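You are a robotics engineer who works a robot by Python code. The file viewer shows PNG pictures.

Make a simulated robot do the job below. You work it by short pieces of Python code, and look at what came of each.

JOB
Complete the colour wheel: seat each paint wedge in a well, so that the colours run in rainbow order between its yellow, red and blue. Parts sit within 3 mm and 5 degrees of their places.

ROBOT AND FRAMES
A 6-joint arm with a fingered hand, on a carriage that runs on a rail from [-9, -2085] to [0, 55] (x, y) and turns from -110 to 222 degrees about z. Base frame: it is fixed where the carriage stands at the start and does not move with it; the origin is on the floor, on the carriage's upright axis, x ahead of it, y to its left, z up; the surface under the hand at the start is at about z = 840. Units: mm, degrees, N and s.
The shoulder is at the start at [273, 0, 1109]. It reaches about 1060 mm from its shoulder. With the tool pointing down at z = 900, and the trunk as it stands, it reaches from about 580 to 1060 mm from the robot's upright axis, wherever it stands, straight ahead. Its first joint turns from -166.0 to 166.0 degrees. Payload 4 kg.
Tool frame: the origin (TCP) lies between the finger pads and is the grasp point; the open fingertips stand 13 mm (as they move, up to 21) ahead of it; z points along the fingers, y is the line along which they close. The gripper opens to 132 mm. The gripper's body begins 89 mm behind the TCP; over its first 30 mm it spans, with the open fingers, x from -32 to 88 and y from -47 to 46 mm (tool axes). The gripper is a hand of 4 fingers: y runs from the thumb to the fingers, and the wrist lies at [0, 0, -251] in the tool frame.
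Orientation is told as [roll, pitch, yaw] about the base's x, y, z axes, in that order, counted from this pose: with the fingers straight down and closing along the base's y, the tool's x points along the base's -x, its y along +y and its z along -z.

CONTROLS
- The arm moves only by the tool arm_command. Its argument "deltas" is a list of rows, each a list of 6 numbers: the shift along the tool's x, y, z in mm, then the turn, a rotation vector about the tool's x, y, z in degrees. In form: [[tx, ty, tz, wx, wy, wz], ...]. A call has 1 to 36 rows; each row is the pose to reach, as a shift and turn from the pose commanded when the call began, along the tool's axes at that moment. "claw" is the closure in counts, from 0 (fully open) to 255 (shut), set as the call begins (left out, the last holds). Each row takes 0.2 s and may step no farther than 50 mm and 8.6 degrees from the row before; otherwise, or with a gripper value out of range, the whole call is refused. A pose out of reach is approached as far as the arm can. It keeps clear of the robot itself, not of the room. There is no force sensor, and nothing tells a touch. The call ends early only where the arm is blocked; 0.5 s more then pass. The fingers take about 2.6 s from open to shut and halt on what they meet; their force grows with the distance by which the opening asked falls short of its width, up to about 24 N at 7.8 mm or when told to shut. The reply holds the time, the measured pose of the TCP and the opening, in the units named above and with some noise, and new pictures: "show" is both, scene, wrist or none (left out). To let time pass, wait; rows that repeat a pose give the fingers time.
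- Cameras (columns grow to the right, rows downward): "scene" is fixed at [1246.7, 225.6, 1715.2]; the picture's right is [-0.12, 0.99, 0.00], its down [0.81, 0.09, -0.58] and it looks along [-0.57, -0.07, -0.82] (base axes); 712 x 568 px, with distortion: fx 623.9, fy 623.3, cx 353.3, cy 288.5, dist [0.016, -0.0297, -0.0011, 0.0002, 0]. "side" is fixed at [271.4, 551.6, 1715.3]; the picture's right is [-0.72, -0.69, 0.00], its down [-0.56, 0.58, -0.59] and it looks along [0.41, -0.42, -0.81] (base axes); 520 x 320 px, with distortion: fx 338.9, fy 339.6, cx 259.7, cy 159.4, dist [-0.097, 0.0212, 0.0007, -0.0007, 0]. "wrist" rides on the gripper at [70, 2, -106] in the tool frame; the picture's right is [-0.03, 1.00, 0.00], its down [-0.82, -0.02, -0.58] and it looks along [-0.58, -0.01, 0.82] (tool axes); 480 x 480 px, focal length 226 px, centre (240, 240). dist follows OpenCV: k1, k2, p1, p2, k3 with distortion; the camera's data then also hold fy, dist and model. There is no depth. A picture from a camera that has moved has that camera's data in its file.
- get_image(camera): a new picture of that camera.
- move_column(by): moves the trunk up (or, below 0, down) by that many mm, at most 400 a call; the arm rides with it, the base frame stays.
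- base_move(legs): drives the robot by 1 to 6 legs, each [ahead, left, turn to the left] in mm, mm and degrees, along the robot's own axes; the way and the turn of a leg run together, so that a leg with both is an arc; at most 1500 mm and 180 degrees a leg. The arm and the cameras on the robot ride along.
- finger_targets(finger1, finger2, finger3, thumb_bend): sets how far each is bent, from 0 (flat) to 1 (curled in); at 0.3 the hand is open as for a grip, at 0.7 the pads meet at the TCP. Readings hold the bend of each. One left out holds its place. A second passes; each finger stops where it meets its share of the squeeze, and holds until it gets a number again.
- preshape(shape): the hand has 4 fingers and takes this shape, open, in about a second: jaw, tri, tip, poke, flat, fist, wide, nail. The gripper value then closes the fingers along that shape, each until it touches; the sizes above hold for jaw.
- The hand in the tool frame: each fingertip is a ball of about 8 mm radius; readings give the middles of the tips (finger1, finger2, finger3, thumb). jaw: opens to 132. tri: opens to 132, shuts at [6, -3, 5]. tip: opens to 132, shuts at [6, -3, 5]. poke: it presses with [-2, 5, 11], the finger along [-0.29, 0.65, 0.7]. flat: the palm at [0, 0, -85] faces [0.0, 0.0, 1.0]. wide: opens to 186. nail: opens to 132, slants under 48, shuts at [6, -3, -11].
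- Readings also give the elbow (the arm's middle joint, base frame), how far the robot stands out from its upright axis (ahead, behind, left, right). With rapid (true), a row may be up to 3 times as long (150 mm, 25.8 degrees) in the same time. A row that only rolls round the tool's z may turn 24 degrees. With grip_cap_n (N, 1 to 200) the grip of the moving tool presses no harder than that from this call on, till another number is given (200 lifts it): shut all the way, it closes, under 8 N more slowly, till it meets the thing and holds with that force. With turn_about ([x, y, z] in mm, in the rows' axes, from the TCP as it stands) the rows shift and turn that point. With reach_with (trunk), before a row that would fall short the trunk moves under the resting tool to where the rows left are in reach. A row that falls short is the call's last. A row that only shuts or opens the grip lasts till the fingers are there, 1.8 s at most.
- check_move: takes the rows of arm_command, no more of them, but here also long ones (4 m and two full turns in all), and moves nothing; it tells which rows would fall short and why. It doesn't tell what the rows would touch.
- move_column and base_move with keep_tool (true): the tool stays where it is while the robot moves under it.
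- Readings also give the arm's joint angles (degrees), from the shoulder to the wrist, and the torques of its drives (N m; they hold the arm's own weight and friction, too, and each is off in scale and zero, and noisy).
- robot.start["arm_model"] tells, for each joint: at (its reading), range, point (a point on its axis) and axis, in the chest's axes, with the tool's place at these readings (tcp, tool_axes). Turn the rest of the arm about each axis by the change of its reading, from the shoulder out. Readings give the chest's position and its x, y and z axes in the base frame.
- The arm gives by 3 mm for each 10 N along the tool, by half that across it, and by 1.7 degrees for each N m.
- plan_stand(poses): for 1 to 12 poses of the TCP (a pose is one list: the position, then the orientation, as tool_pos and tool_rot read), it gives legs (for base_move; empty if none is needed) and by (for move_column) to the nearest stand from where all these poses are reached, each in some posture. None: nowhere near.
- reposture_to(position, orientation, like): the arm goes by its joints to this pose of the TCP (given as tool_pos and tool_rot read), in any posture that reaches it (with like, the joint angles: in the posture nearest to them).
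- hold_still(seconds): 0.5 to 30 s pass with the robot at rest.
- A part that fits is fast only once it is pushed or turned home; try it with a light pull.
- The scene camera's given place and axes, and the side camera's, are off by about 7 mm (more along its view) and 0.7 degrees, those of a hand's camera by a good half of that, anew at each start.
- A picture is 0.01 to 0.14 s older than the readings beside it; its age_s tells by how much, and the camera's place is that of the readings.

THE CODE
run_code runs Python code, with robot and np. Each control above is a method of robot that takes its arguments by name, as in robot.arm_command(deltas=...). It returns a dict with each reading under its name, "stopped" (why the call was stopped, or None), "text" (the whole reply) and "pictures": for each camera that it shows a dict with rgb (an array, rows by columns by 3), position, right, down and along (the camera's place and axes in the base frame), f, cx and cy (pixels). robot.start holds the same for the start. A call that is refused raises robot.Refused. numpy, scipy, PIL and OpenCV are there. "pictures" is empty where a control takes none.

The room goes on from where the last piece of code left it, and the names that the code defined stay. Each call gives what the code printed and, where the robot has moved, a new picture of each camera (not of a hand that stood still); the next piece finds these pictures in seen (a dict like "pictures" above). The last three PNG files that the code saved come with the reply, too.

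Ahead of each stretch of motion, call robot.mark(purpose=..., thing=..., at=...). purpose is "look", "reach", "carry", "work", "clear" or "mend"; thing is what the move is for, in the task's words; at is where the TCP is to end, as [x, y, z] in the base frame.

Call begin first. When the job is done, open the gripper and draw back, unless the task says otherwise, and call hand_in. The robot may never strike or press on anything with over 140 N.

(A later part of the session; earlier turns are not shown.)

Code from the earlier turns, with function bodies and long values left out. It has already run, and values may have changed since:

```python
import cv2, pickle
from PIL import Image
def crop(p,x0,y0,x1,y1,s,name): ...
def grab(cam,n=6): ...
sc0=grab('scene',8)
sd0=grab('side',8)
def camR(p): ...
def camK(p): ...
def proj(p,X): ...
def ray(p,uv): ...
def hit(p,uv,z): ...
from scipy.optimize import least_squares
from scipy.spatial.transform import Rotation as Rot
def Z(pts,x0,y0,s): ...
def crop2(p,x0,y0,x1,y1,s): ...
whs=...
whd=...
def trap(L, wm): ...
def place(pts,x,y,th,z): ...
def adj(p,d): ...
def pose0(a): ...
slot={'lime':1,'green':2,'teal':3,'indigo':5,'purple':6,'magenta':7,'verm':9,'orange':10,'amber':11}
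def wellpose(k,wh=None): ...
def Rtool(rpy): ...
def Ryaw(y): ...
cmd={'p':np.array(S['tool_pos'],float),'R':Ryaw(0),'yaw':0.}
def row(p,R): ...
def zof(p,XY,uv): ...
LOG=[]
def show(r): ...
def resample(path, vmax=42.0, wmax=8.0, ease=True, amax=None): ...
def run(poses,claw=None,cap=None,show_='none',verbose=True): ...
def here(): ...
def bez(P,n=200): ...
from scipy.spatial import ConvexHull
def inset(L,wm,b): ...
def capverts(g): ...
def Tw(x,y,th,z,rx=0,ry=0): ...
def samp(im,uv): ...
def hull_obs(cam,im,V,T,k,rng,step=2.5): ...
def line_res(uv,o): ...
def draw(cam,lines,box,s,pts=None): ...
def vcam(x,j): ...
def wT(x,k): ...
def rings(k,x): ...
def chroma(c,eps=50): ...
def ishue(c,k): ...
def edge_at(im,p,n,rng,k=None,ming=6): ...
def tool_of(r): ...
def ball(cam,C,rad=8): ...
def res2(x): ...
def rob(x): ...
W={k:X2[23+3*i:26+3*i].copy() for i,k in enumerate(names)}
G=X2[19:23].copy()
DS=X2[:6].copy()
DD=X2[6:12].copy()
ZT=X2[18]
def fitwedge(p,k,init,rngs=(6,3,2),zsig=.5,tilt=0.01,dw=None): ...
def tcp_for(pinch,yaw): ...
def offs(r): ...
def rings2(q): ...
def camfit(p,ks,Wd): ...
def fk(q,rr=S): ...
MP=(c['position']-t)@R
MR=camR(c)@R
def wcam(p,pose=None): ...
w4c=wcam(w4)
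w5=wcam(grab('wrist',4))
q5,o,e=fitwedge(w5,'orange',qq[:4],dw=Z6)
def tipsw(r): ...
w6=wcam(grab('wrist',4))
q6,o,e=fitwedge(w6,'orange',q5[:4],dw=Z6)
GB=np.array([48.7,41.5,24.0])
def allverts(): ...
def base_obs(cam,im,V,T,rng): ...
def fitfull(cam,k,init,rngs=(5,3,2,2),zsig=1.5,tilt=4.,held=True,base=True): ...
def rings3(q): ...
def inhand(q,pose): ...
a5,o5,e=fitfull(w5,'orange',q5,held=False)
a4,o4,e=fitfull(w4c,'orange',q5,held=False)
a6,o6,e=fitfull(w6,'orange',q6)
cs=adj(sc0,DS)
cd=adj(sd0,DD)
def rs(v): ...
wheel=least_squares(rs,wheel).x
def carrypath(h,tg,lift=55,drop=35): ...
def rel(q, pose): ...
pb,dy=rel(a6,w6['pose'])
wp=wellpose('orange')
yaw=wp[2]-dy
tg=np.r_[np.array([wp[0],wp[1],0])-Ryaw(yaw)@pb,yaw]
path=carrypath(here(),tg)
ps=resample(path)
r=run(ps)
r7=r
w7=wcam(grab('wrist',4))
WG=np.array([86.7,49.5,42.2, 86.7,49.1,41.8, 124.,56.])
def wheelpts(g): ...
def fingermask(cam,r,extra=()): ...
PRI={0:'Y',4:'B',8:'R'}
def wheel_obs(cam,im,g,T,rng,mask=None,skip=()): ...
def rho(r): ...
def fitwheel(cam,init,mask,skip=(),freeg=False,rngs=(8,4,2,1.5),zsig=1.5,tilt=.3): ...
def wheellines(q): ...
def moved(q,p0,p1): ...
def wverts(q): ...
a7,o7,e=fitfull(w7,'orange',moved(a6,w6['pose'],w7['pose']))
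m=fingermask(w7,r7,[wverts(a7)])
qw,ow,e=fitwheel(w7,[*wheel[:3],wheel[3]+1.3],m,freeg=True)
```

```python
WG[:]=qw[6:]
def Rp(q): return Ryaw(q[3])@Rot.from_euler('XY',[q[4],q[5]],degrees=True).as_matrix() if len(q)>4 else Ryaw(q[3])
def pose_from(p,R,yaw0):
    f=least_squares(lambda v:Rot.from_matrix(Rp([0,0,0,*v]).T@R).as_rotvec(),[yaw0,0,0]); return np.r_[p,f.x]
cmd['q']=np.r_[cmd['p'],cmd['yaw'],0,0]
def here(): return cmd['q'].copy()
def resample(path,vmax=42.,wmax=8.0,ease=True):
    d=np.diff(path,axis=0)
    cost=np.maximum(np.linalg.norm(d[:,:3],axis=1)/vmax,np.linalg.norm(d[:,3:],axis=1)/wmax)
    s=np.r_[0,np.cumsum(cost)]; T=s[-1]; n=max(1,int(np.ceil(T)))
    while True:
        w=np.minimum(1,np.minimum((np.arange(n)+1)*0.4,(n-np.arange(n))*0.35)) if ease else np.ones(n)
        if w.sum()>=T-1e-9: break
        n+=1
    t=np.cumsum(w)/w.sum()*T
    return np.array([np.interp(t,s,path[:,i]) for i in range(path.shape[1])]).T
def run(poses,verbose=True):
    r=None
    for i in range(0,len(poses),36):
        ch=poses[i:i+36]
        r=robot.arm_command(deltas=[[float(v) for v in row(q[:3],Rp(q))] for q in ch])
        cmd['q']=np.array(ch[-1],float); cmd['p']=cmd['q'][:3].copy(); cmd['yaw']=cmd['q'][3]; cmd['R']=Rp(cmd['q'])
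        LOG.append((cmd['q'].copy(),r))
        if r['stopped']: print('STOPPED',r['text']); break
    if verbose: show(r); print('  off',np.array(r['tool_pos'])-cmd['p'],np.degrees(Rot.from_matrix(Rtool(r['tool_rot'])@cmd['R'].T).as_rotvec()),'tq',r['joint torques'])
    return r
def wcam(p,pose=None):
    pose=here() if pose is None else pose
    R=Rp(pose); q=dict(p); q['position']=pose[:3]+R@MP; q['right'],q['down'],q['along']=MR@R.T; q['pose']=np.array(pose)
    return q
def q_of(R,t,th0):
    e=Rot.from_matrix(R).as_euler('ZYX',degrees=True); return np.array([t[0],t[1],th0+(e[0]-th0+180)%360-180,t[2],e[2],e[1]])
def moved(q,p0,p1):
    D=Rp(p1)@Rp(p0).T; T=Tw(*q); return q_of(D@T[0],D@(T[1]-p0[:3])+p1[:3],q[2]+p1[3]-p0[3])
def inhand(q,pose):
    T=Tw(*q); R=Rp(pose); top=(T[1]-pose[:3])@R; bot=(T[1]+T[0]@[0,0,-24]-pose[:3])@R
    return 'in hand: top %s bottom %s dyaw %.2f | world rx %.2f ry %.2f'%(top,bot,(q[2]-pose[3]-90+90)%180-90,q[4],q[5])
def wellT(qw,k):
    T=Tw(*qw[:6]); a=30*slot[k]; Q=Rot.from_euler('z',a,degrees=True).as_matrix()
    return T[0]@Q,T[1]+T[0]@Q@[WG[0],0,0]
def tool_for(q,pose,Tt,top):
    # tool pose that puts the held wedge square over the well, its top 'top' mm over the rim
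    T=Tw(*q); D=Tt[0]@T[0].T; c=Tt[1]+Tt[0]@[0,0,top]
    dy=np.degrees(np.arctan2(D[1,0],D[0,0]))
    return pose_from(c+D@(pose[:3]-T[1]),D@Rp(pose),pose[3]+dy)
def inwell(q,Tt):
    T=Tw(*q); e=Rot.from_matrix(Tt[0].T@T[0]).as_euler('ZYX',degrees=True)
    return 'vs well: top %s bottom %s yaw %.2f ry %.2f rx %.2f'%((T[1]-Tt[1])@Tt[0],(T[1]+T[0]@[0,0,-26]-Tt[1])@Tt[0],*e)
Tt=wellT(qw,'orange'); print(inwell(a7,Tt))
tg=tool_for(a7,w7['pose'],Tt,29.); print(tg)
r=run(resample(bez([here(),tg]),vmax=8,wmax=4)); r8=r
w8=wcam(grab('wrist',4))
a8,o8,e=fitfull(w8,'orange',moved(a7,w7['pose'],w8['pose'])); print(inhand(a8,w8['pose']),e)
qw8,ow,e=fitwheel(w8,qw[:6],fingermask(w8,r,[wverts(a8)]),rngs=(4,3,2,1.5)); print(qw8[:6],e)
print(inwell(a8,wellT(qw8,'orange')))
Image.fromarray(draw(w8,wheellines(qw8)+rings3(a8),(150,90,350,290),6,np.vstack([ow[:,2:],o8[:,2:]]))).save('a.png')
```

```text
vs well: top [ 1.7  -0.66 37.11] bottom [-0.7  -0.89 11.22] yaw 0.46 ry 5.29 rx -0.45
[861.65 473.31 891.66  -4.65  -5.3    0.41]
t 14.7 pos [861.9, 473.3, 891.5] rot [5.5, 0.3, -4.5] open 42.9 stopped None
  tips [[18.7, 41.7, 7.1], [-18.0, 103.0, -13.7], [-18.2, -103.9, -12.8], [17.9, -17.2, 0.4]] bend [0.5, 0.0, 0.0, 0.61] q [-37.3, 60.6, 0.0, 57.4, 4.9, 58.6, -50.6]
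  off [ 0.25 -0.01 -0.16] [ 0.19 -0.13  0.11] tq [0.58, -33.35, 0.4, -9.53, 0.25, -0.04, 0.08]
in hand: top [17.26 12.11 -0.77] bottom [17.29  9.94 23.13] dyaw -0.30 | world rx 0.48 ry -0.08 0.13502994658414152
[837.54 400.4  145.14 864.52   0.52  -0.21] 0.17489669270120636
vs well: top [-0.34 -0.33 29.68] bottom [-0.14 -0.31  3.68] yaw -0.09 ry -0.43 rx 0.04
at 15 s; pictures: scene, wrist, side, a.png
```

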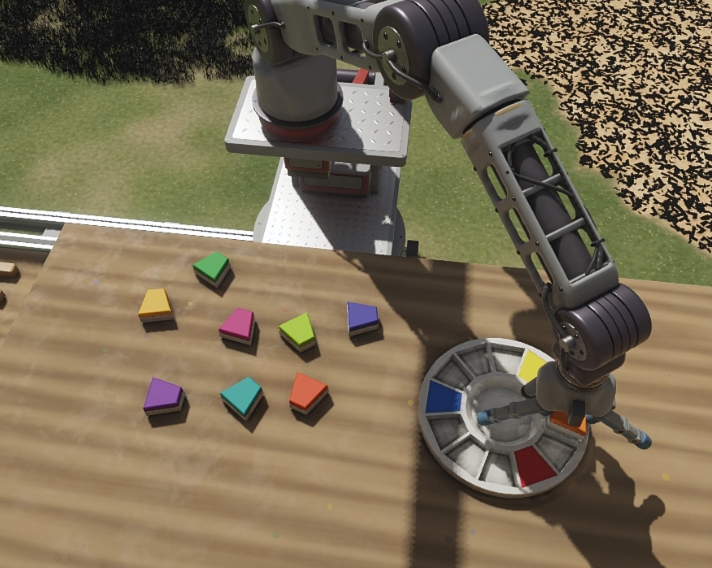

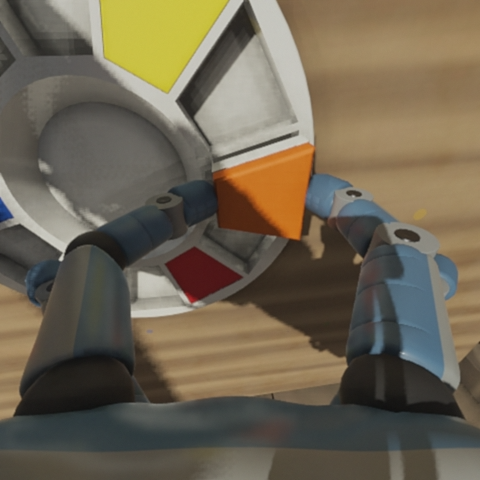

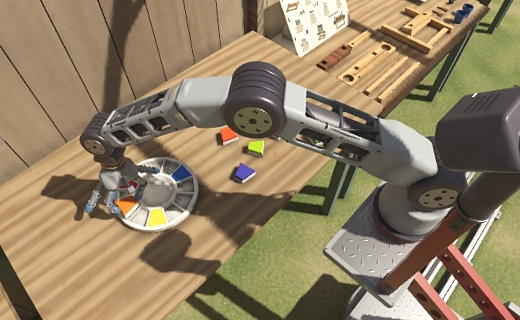

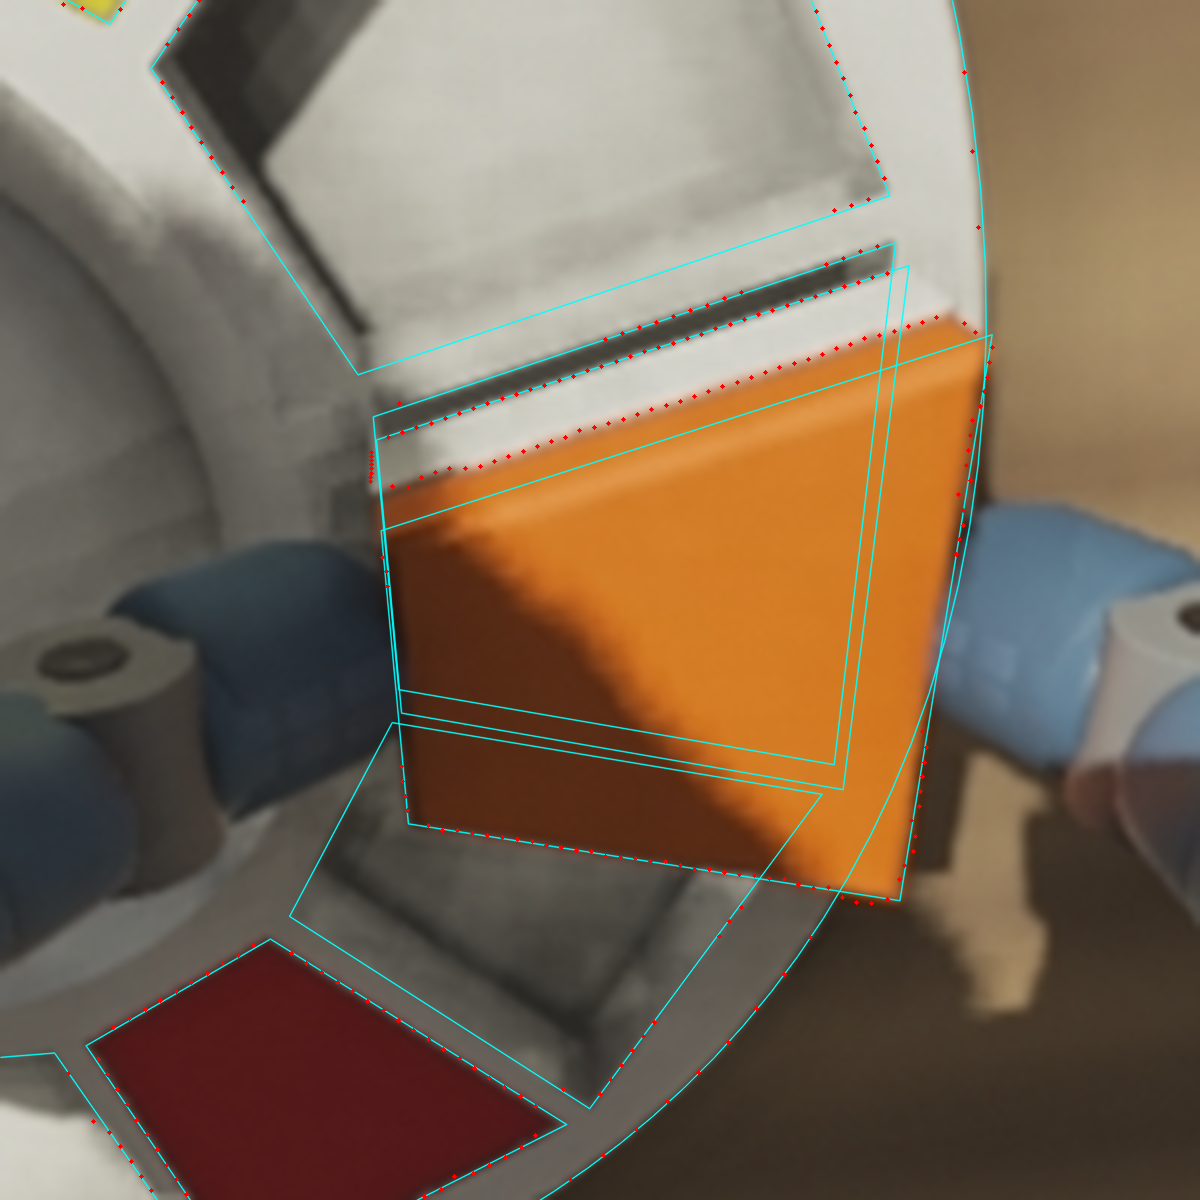

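```python
tg=tool_for(a8,w8['pose'],wellT(qw8,'orange'),14.3); tg[4:]=here()[4:]; print(tg)
r=run(resample(bez([here(),tg]),vmax=5,wmax=4)); r9=r
w9=wcam(grab('wrist',4))
a9,o9,e=fitfull(w9,'orange',moved(a8,w8['pose'],w9['pose']),base=False,tilt=1); print(inhand(a9,w9['pose']),e)
qw9,ow,e=fitwheel(w9,qw8[:6],fingermask(w9,r,[wverts(a9)]),rngs=(4,3,2,1.5)); print(qw9[:6],e)
print(inwell(a9,wellT(qw9,'orange')))
Image.fromarray(draw(w9,wheellines(qw9)+rings3(a9),(150,90,350,290),6,np.vstack([ow[:,2:],o9[:,2:]]))).save('a.png')
```

```text
[861.25 473.6  876.39  -4.55  -5.3    0.41]
t 16.0 pos [863.3, 473.0, 874.8] rot [5.5, 0.3, -4.5] open 42.9 stopped None
  tips [[18.7, 41.7, 7.1], [-18.0, 103.0, -13.7], [-18.2, -103.9, -12.8], [17.9, -17.2, 0.4]] bend [0.5, 0.0, 0.0, 0.61] q [-37.3, 61.8, 0.0, 57.5, 5.0, 57.4, -50.7]
  off [ 2.05 -0.6  -1.59] [ 0.19 -0.13  0.01] tq [0.56, -32.62, 0.52, -9.88, 0.22, -0.22, 0.1]
in hand: top [17.15 12.18 -0.65] bottom [17.24 10.07 23.25] dyaw -0.22 | world rx 0.63 ry -0.26 0.10618241833791761
[837.24 400.53 145.22 864.39   0.6   -0.31] 0.18966382405851467
vs well: top [-0.05 -0.5  14.46] bottom [  0.23  -0.47 -11.54] yaw 0.02 ry -0.63 rx 0.06
at 16 s; pictures: scene, wrist, side, a.png
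```

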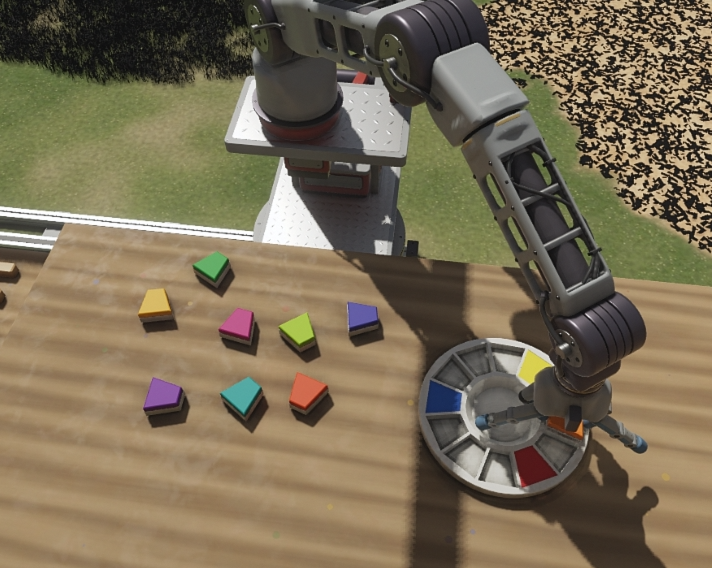

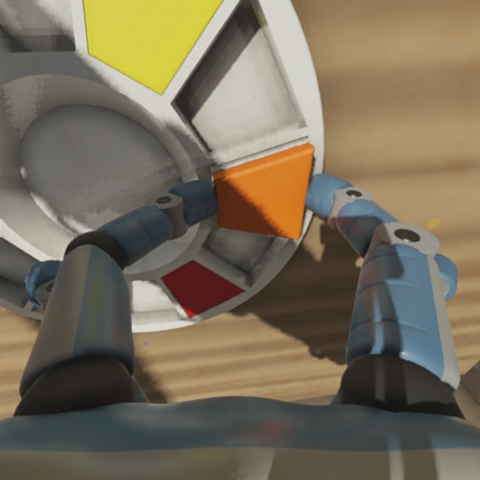

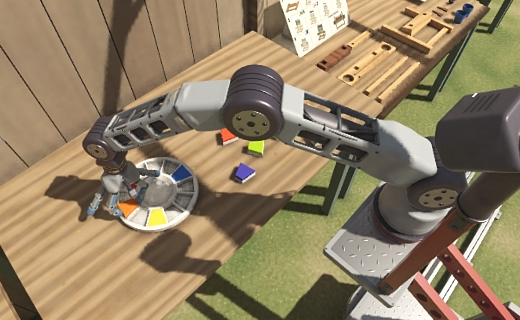

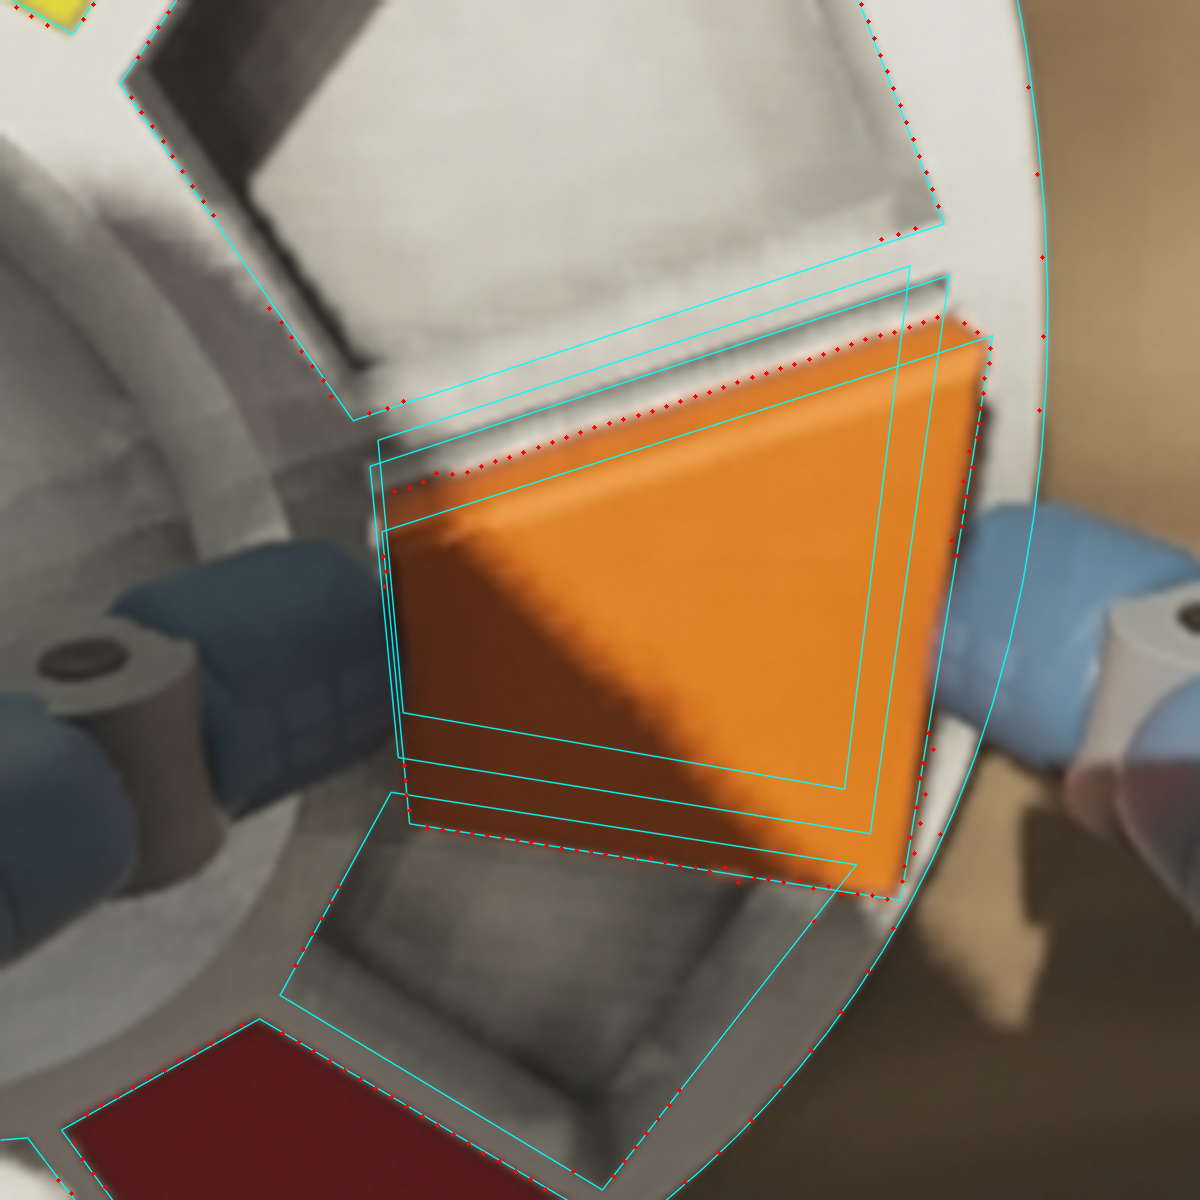

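```python
robot.mark(purpose='clear',thing='orange paint wedge',at=[float(v) for v in here()[:3]+[0,0,35]])
r=robot.finger_targets(finger1=0.44,thumb_bend=0.49); show(r); r10=r
w10=wcam(grab('wrist',4))
i0=a9.copy(); i0[3]-=2
a10,o,e=fitfull(w10,'orange',i0,base=False,tilt=1,held=False,zsig=3); print(e)
qw10,ow,e=fitwheel(w10,qw9[:6],fingermask(w10,r,[wverts(a10)]),rngs=(4,3,2,1.5)); print(qw10[:6],e)
print(inwell(a10,wellT(qw10,'orange')))
Image.fromarray(draw(w10,wheellines(qw10)+rings3(a10)[:1],(150,90,350,290),6,np.vstack([ow[:,2:],o[:,2:]]))).save('a.png')
```

```text
t 17.3 pos [863.3, 472.9, 874.5] rot [5.5, 0.3, -4.5] open 72.8 stopped None
  tips [[18.8, 51.1, 6.1], [-18.0, 103.0, -13.7], [-18.2, -103.9, -12.8], [18.2, -36.1, 1.5]] bend [0.44, 0.0, 0.0, 0.4] q [-37.3, 61.8, 0.0, 57.5, 5.0, 57.4, -50.7]
0.09923571921246457
[837.24 400.56 145.22 864.66   0.6   -0.32] 0.1905924833953005
vs well: top [-0.35 -0.19 12.06] bottom [  0.16  -0.12 -13.94] yaw 0.26 ry -1.13 rx 0.16
at 17 s; pictures: scene, wrist, side, a.png
```

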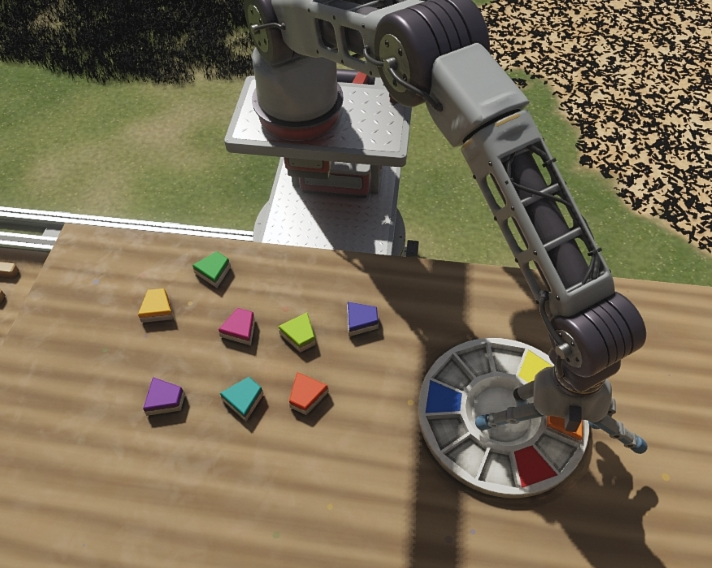

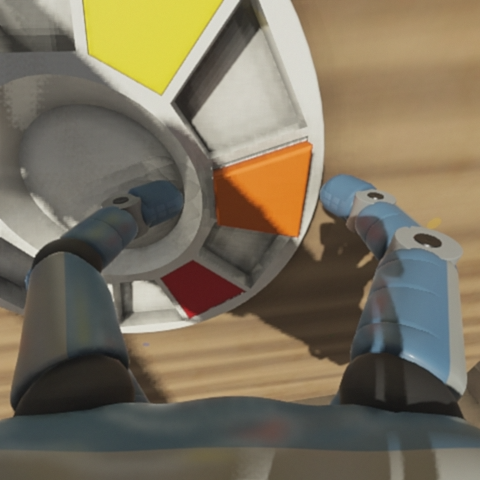

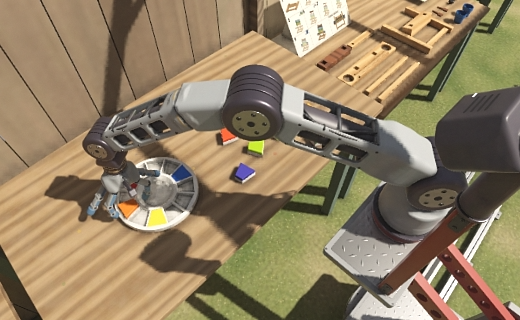

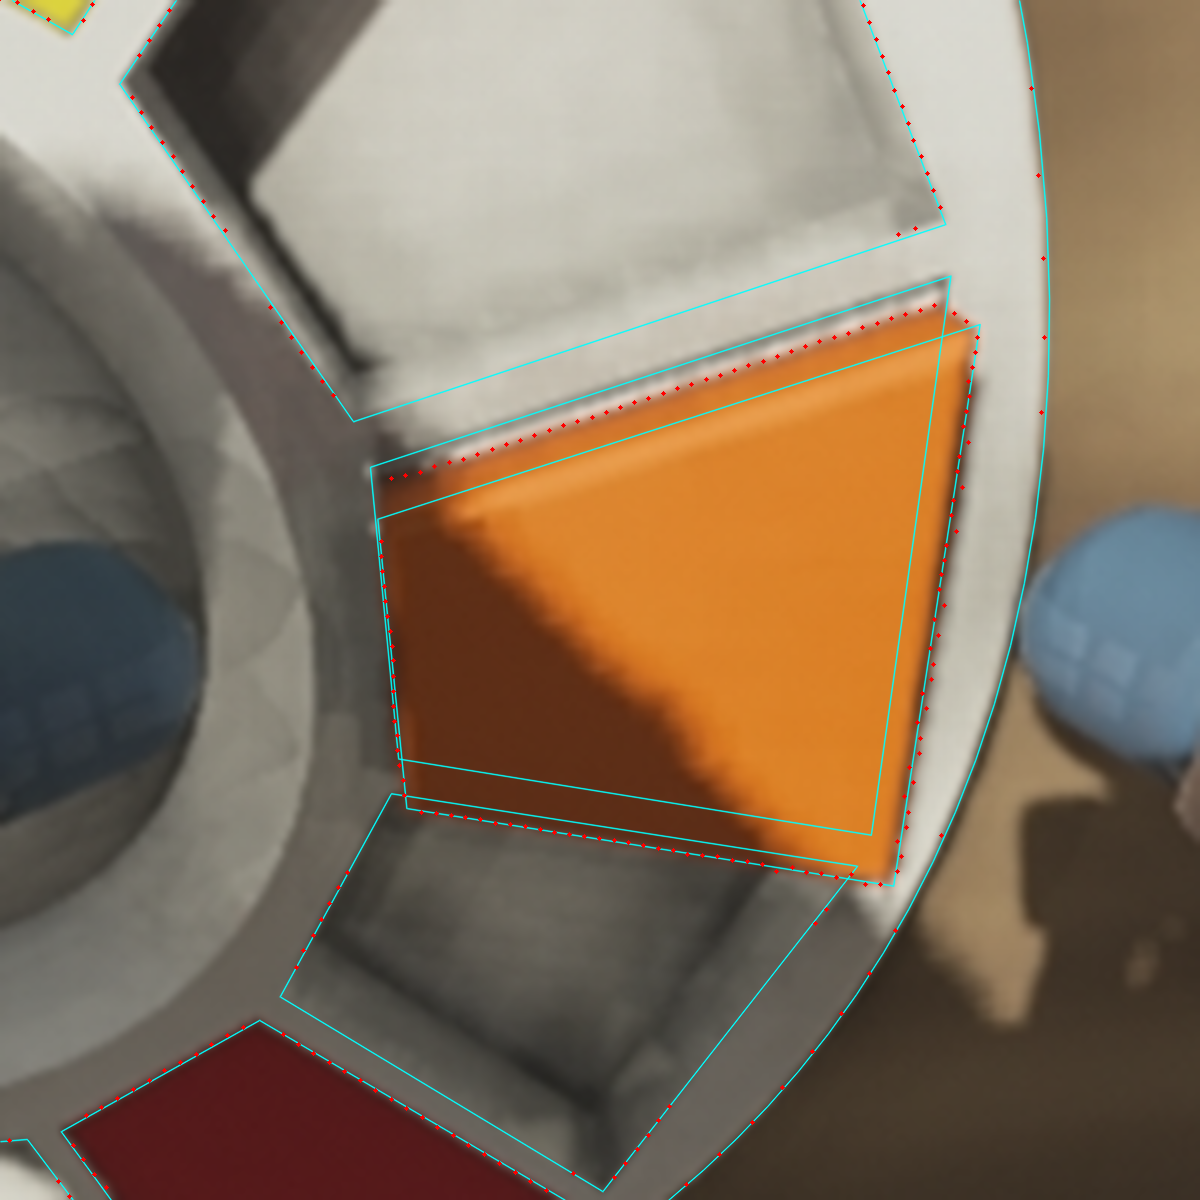

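```python
WHEEL=qw[:6].copy(); WHEEL[4:]=0
placed=['orange']; ZW=869.6
flip={'indigo':1,'purple':1,'verm':0,'amber':0,'teal':1,'green':1,'lime':1,'magenta':0}
GRIP=np.array([18,8.5,-2.8])   # middle of the wedge's top in the tool frame at the grasp
def pickpose(q,k,up=0):
    yaw=(q[2]+(90 if flip[k] else -90)+180)%360-180
    return np.r_[np.array([q[0],q[1],q[3]+up])-Ryaw(yaw)@GRIP,yaw,0,0]
def gap(P,k):
    q=W[k]; poly=place(trap(*GB[:2]),*q,0)[:,:2].astype(np.float32)
    return -cv2.pointPolygonTest(poly,(float(P[0]),float(P[1])),True)
order=['indigo','purple','verm','amber','teal','green','lime','magenta']
for i,k in enumerate(order):
    pp=pickpose([*W[k],ZW],k); tp=np.array(r10['fingertips'])@Rp(pp).T+pp[:3]
    print(k,pp[:4],[min([(round(gap(t,j)),j) for j in order[i+1:]],default=None) for t in tp])
up=lambda z:np.array([0,0,z,0,0,0.])
def travel(h,tg,lift=45,drop=30):
    return bez([h,h+up(lift),h+up(lift+15),tg+up(drop+10),tg+up(drop-8),tg],600)
ST={}
def reach(k):
    pp=pickpose([*W[k],ZW],k); tg=pp+up(27)
    robot.mark(purpose='reach',thing=LABEL[k]+' paint wedge',at=[float(v) for v in pp[:3]])
    r=run(resample(travel(here(),tg,lift=55,drop=22)))
    w=wcam(grab('wrist',4)); q,o,e=fitfull(w,k,[*W[k],ZW],held=False,tilt=.3,zsig=.7,rngs=(7,4,2,2))
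    print('wedge',q,'expected',W[k],'resid',e,len(o)); ST.update(k=k,q=q,w=w,r=r,ok=(len(o)>90 and e<.35))
    Image.fromarray(draw(w,rings3(q)+[ball(w,t_) for t_ in tipsw(r)],(130,90,370,280),5,o[:,2:])).save('a.png')
LABEL={'indigo':'blue-violet','purple':'violet','magenta':'red-violet','verm':'red-orange','amber':'yellow-orange','orange':'orange','lime':'yellow-green','green':'green','teal':'blue-green'}
robot.mark(purpose='clear',thing='orange paint wedge',at=[float(v) for v in here()[:3]+[0,0,35]])
reach('indigo')
```

```text
indigo [718.92 170.36 866.8    9.9 ] [(127, 'lime'), (173, 'lime'), (-4, 'lime'), (41, 'lime')]
purple [ 893.62 -111.73  866.8     1.79] [(40, 'teal'), (29, 'teal'), (173, 'amber'), (127, 'teal')]
verm [859.53 118.34 866.8   71.13] [(50, 'lime'), (66, 'lime'), (106, 'teal'), (61, 'teal')]
amber [ 710.4  -185.86  866.8   -76.32] [(104, 'magenta'), (141, 'magenta'), (104, 'green'), (63, 'green')]
teal [875.79  23.82 866.8   55.7 ] [(67, 'magenta'), (35, 'lime'), (207, 'magenta'), (130, 'magenta')]
green [643.32 -79.13 866.8   59.61] [(127, 'magenta'), (148, 'magenta'), (66, 'magenta'), (95, 'magenta')]
lime [745.1   59.6  866.8  -52.25] [(104, 'magenta'), (128, 'magenta'), (38, 'magenta'), (54, 'magenta')]
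magenta [ 725.16  -35.82  866.8  -100.87] [None, None, None, None]
t 20.2 pos [719.9, 169.2, 892.7] rot [0.0, -0.1, 10.1] open 68.6 stopped None
  tips [[18.8, 51.1, 6.1], [-18.0, 103.0, -13.7], [-18.2, -103.9, -12.8], [18.2, -32.5, 0.1]] bend [0.44, 0.0, 0.0, 0.43] q [-20.8, 31.4, 0.0, 118.6, 0.1, 29.8, -79.5]
  off [ 0.98 -1.16 -1.1 ] [ 0.02 -0.1   0.2 ] tq [1.15, -21.26, 0.34, -6.37, 0.22, -0.16, 0.13]
wedge [699.12 175.66 -80.66 868.47  -0.2   -0.02] expected [699.72 175.64 -80.1 ] resid 0.12499697628258456 150
at 20 s; pictures: scene, wrist, side, a.png
```

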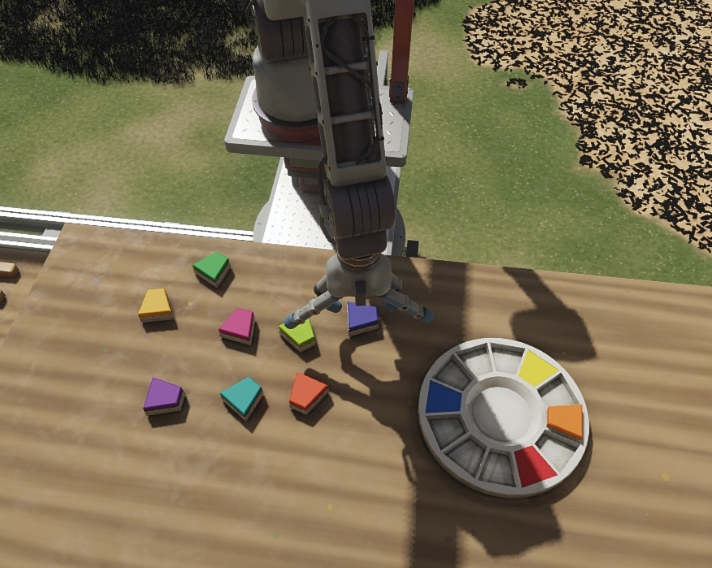

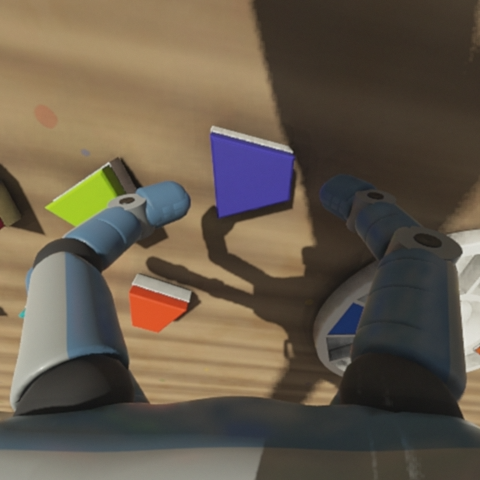

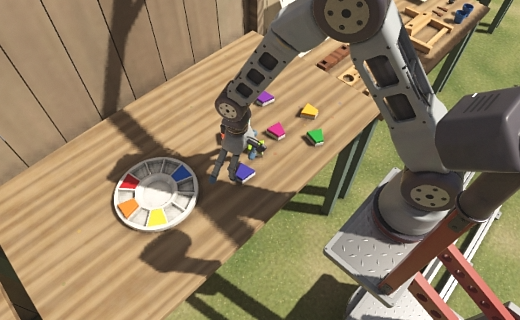

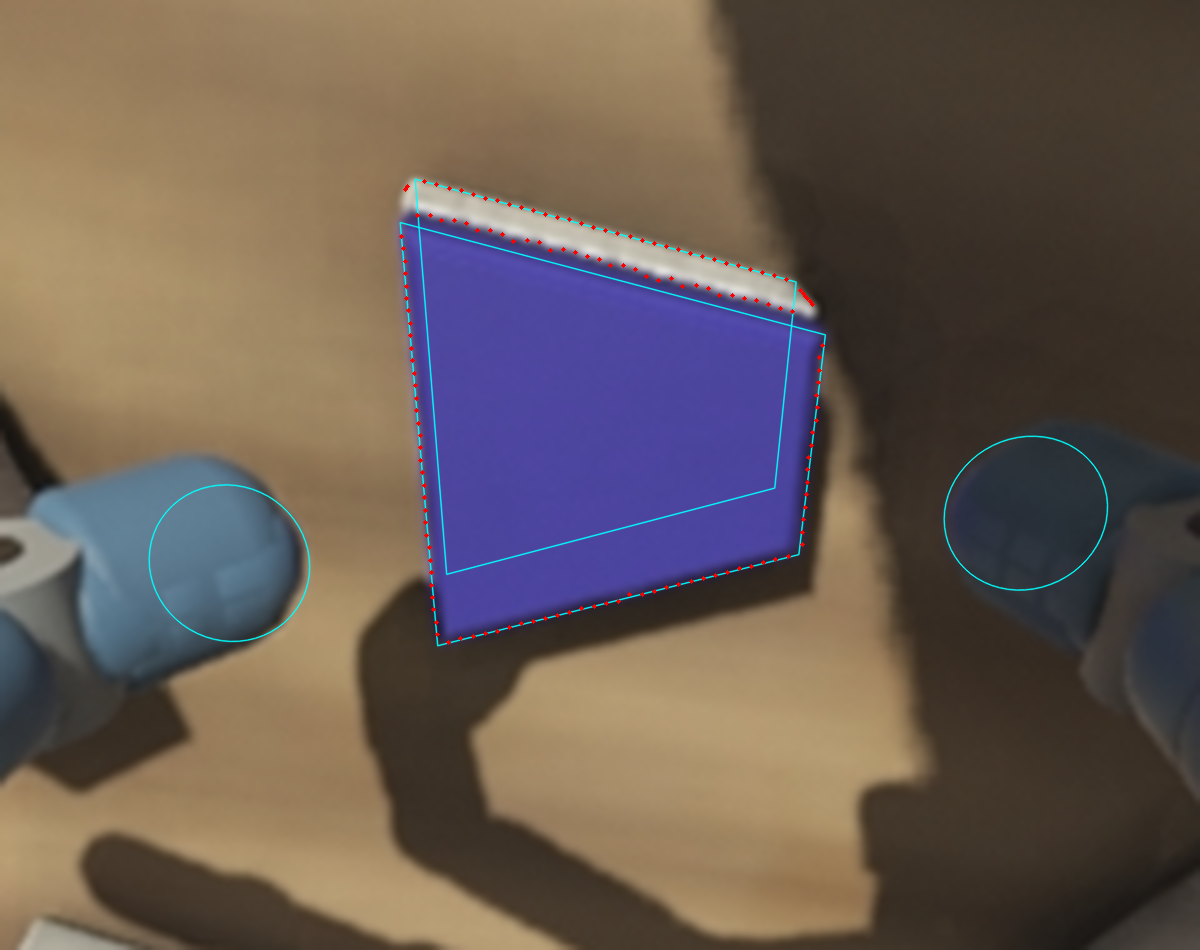

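```python
GRIP=np.array([-18,0,-1.6])
q=ST['q']; W['indigo']=q[:3].copy()
pp=pickpose(q,'indigo'); tg=pp+up(25)
robot.mark(purpose='reach',thing='blue-violet paint wedge',at=[float(v) for v in pp[:3]])
r=robot.finger_targets(finger1=0.0,finger2=0.47,finger3=0.47,thumb_bend=0.0); show(r)
r=run(resample(bez([here(),tg]),vmax=14))
def lookwedge(k,r,init):
    w=wcam(grab('wrist',4)); q,o,e=fitfull(w,k,init,held=False,tilt=.3,zsig=.7,rngs=(7,4,2,2))
    print('wedge',q,'expected',np.array(init),'resid',e,len(o)); ST.update(k=k,q=q,w=w,r=r,ok=(len(o)>70 and e<.35))
    Image.fromarray(draw(w,rings3(q)+[ball(w,t_) for t_ in tipsw(r)],(130,140,370,330),5,o[:,2:])).save('a.png')
lookwedge('indigo',r,q[:4])
for i,k in enumerate(order):
    pp=pickpose([*W[k],ZW],k); tp=np.array(r['fingertips'])@Rp(pp).T+pp[:3]
    print(k,pp[:4],[min([(round(gap(t,j)),j) for j in order[i+1:]],default=None) for t in tp])
```

```text
t 21.5 pos [719.9, 169.2, 892.7] rot [0.0, -0.1, 10.1] open 167.6 stopped None
  tips [[18.6, 87.9, -4.6], [-17.7, 65.3, 6.8], [-18.4, -65.3, 7.4], [17.7, -93.9, -7.8]] bend [0.17, 0.35, 0.35, 0.14] q [-20.8, 31.4, 0.0, 118.6, 0.1, 29.9, -79.4]
t 23.0 pos [681.5, 171.4, 889.7] rot [0.1, -0.1, 9.5] open 187.0 stopped None
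  tips [[18.1, 104.1, -12.7], [-18.0, 45.8, 5.9], [-17.7, -47.3, 5.9], [18.1, -98.3, -9.7]] bend [0.0, 0.47, 0.47, 0.18] q [-22.8, 28.9, 0.0, 124.7, 0.1, 26.2, -76.8]
  off [ 0.14 -1.34 -2.17] [ 0.12 -0.08  0.16] tq [0.42, -20.34, 0.57, -5.96, 0.2, -0.14, 0.04]
wedge [699.41 175.51 -80.84 869.35   0.2   -0.19] expected [699.12 175.66 -80.66 868.47] resid 0.21282793310712655 134
indigo [681.36 172.74 868.     9.34] [(195, 'lime'), (130, 'lime'), (39, 'lime'), (28, 'lime')]
purple [ 857.37 -104.36  868.      1.79] [(7, 'teal'), (37, 'teal'), (129, 'teal'), (99, 'amber')]
verm [839.84  87.02 868.    71.13] [(5, 'lime'), (49, 'lime'), (61, 'teal'), (36, 'teal')]
amber [ 710.15 -148.87  868.    -76.32] [(76, 'magenta'), (104, 'magenta'), (62, 'green'), (37, 'green')]
teal [848.49  -1.13 868.    55.7 ] [(11, 'lime'), (66, 'magenta'), (132, 'magenta'), (165, 'magenta')]
green [ 617.77 -105.88  868.     59.61] [(196, 'magenta'), (129, 'magenta'), (96, 'magenta'), (135, 'magenta')]
lime [729.78  93.27 868.   -52.25] [(172, 'magenta'), (105, 'magenta'), (53, 'magenta'), (89, 'magenta')]
magenta [ 740.3    -2.07  868.   -100.87] [None, None, None, None]
at 23 s; pictures: scene, wrist, side, a.png
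```

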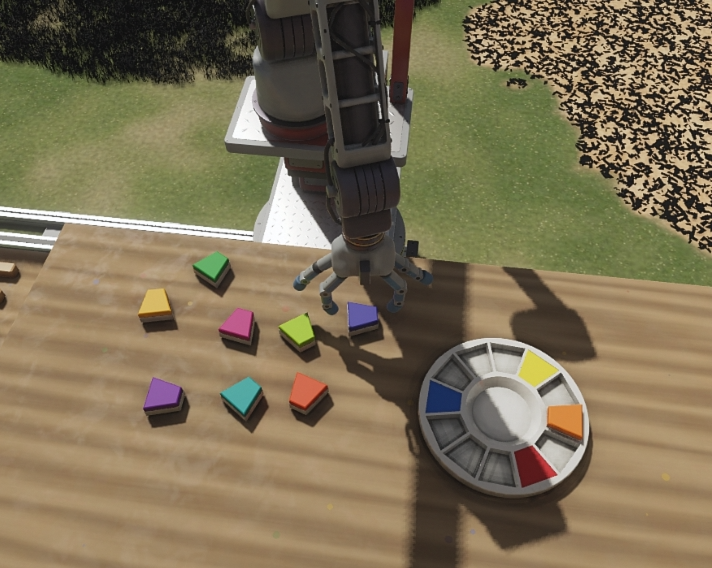

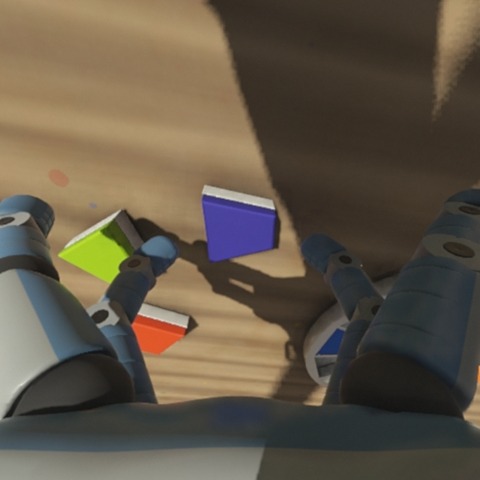

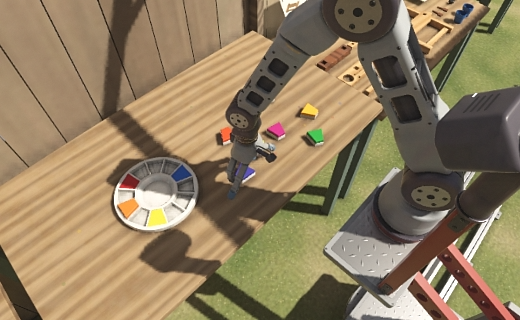

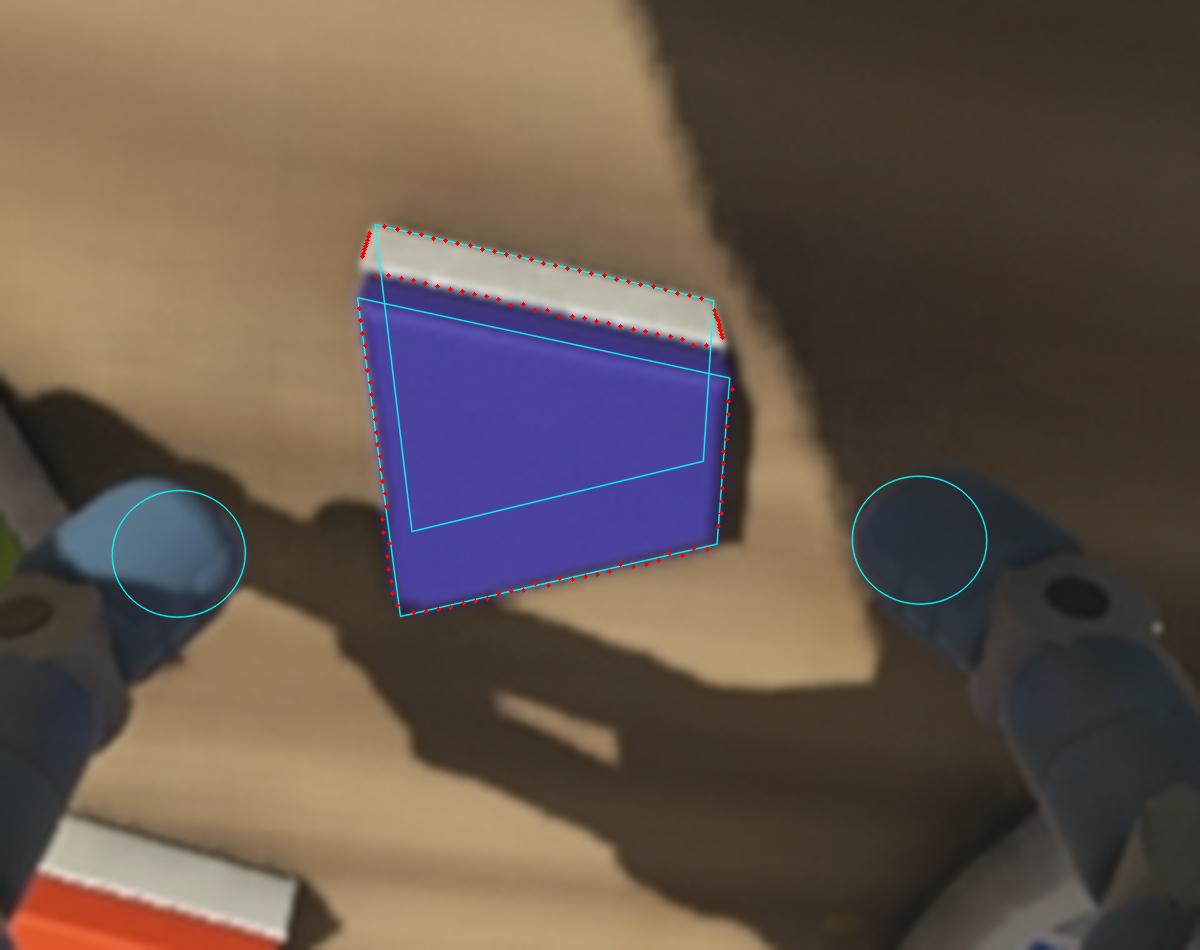

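```python
GRIP=np.array([-18,-0.3,-1.2])
def descend():
    k=ST['k']; pp=pickpose(ST['q'],k); h=here(); pp[3]=h[3]+(pp[3]-h[3]+180)%360-180
    mid=pp.copy(); mid[2]=h[2]-6
    r=run(resample(bez([h,mid,pp]),vmax=12),verbose=False)
    w=wcam(grab('wrist',3)); q,o,e=fitfull(w,k,ST['q'],held=False,tilt=.3,zsig=.7)
    top=(Tw(*q)[1]-pp[:3])@Rp(pp); print('before closing',inhand(q,pp),e,len(o))
    ST.update(q=q,w=w,r=r)
    ok=len(o)>70 and e<.35 and np.abs(top-GRIP).max()<2.5 and not r['stopped']
    if not ok: Image.fromarray(draw(w,rings3(q),(130,140,370,330),5,o[:,2:])).save('a.png')
    return ok
def close():
    k=ST['k']; r=robot.finger_targets(finger2=0.60,finger3=0.60); show(r)
    w=wcam(grab('wrist',3)); q,o,e=fitfull(w,k,ST['q'],rngs=(8,4,2,2),zsig=1.); print('gripped',inhand(q,w['pose']),e,len(o))
    ST.update(q=q,w=w,r=r)
    Image.fromarray(draw(w,rings3(q)+[ball(w,t_) for t_ in tipsw(r)],(130,140,370,330),5,o[:,2:])).save('a.png')
    return len(o)>60 and e<.35
if descend(): close()
```

```text
before closing in hand: top [-17.86   0.08  -0.74] bottom [-18.    -0.06  23.26] dyaw 0.45 | world rx 0.32 ry -0.33 0.2354844059858067 156
t 25.3 pos [682.4, 173.5, 868.9] rot [0.2, -0.1, 9.1] open 187.1 stopped None
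  tips [[18.1, 104.1, -12.7], [-18.3, 28.6, 6.5], [-17.7, -29.3, 5.6], [18.1, -98.3, -9.7]] bend [0.0, 0.57, 0.57, 0.25] q [-22.8, 31.9, 0.0, 124.8, 0.1, 23.1, -76.4]
gripped in hand: top [-17.94  -0.34  -0.24] bottom [-18.23  -0.54  23.75] dyaw 0.48 | world rx 0.69 ry -0.49 0.17356373121766422 137
at 25 s; pictures: scene, wrist, side, a.png
```

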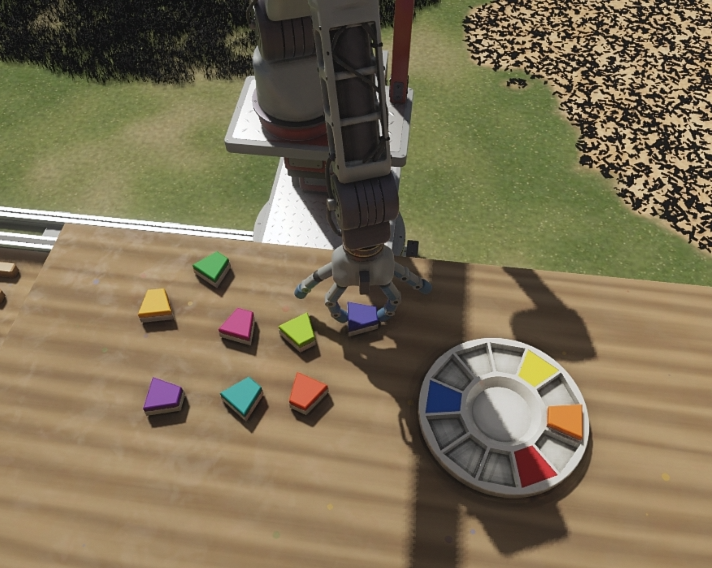

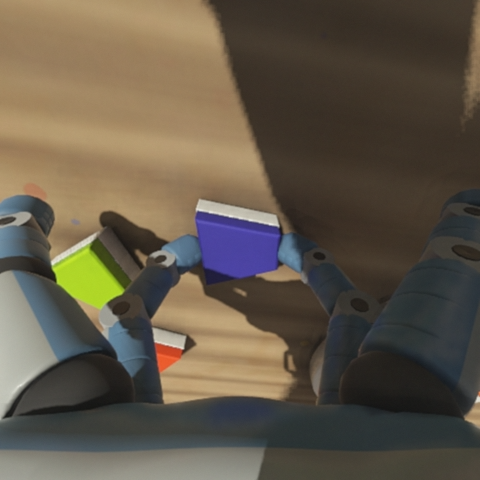

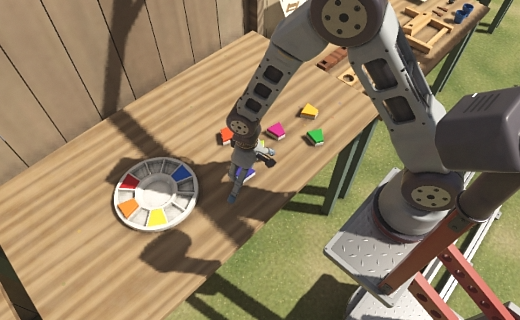

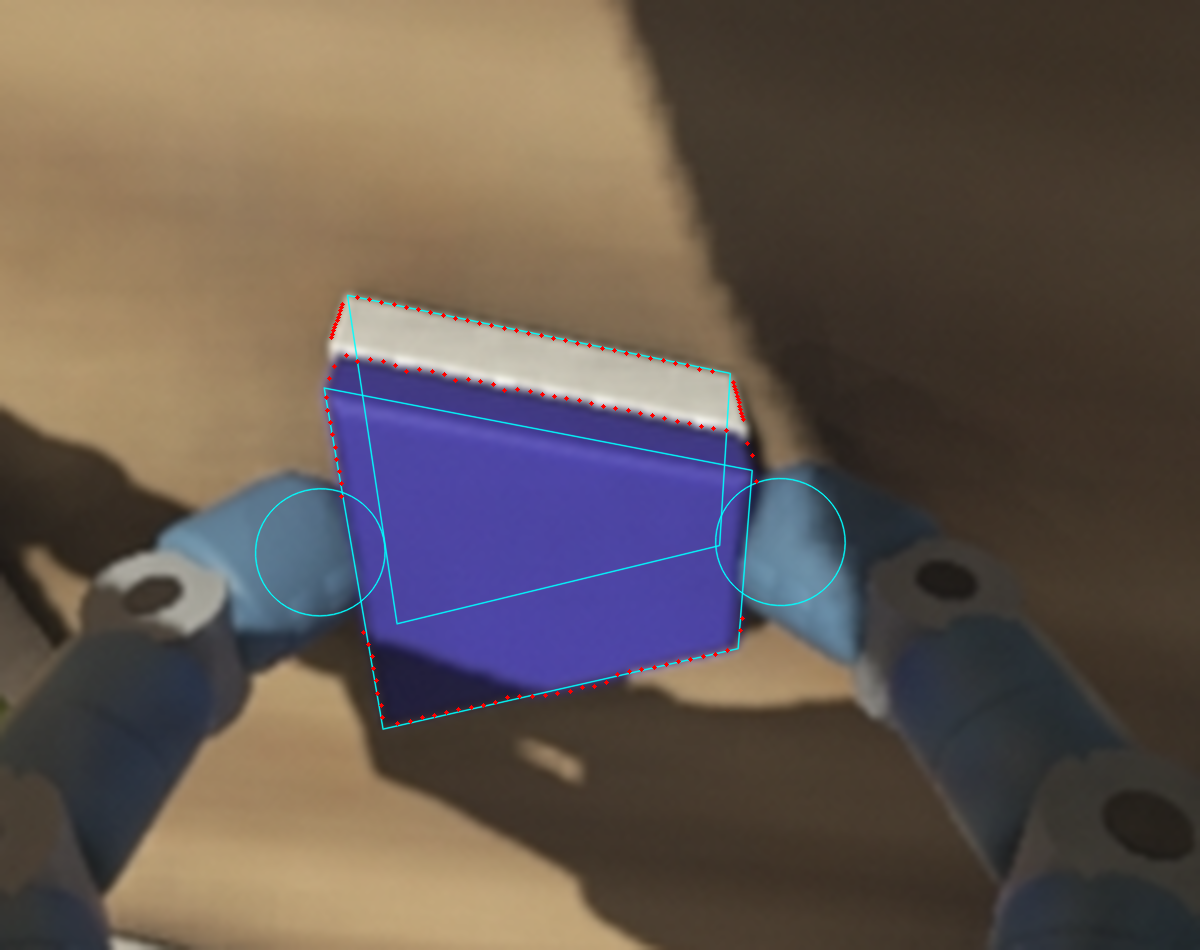

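```python
def fingermask(cam,r,extra=()):
    m=np.zeros((480,480),np.uint8)
    cv2.fillPoly(m,[np.array([(0,192),(45,194),(58,215),(55,268),(98,312),(128,255),(150,234),(200,230),(202,268),(182,278),(152,318),(166,400),(318,400),(328,322),(300,280),(276,266),(278,230),(330,232),(378,298),(420,240),(450,190),(480,186),(480,480),(0,480)],np.int32)],1)
    for V in extra:
        uv=proj(cam,V); cv2.fillConvexPoly(m,np.round(uv[ConvexHull(uv).vertices]).astype(np.int32),1)
    return cv2.dilate(m,np.ones((7,7),np.uint8))
def seatedq(qw,k):
    T=wellT(qw,k); return q_of(T[0],T[1]+T[0]@[0,0,12.],0)
def lookwheel(cam,r,init,extra):
    ex=list(extra)+[v for v in (wverts(seatedq(init,j))[:16] for j in placed) if ((v-cam['position'])@camR(cam)[2]).min()>15]
    m=fingermask(cam,r,ex)
    return fitwheel(cam,init,m,skip=[slot[j] for j in placed],rngs=(6,3,2,1.5),tilt=.15)
def level(qw): q=qw[:6].copy(); q[4:]=0; return q
def measure(r,base=True,pic=True):
    k=ST['k']; w=wcam(grab('wrist',3))
    q,o,e=fitfull(w,k,moved(ST['q'],ST['w']['pose'],w['pose']),zsig=1.,tilt=3 if base else 1,base=base)
    qw,ow,ew=lookwheel(w,r,WHEEL,[wverts(q)])
    print(inhand(q,w['pose']),round(e,2),len(o)); print('wheel',qw[:6],round(ew,2),len(ow)); print(inwell(q,wellT(qw,k)))
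    ST.update(q=q,w=w,r=r,qw=qw[:6])
    if pic: Image.fromarray(draw(w,wheellines(qw)+rings3(q),(40,40,440,380),3.2,np.vstack([ow[:,2:],o[:,2:]]))).save('a.png')
    return len(o)>60 and e<.35 and len(ow)>100 and ew<.35
def carry():
    k=ST['k']; h=here(); tg=tool_for(ST['q'],h,wellT(WHEEL,k),36.); tg[4:]=0
    tg[3]=(tg[3]+180)%360-180
    ck=robot.check_move(deltas=[row(q[:3],Rp(q)) for q in bez([h,tg],6)[1:]])['text']
    if not ck.startswith('every'): print(ck); return False
    robot.mark(purpose='carry',thing=LABEL[k]+' paint wedge',at=[float(v) for v in tg[:3]-[0,0,21]])
    r=run(resample(travel(h,tg,lift=60,drop=32)))
    return measure(r) and not r['stopped']
print(carry())
```

```text
t 27.5 pos [858.8, 313.8, 898.5] rot [0.0, 0.3, 24.4] open 187.1 stopped None
  tips [[18.1, 104.1, -12.7], [-18.5, 29.7, 6.0], [-17.7, -29.3, 5.6], [18.1, -98.3, -9.7]] bend [0.0, 0.57, 0.57, 0.25] q [-28.2, 49.3, 0.0, 79.6, 0.0, 51.3, -86.3]
  off [ 1.01 -0.55 -2.5 ] [-0.12  0.27 -0.09] tq [0.17, -30.48, 0.41, -8.58, 0.11, -0.1, 0.12]
in hand: top [-18.11  -0.04   0.38] bottom [-18.63  -0.31  24.37] dyaw 0.62 | world rx 1.22 ry -0.66 0.23 127
wheel [838.62 399.51 145.27 864.58  -0.05   0.2 ] 0.18 483
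vs well: top [-1.2  -0.82 35.82] bottom [-0.96 -0.33  9.83] yaw -0.16 ry -0.52 rx 1.08
True
at 27 s; pictures: scene, wrist, side, a.png
```

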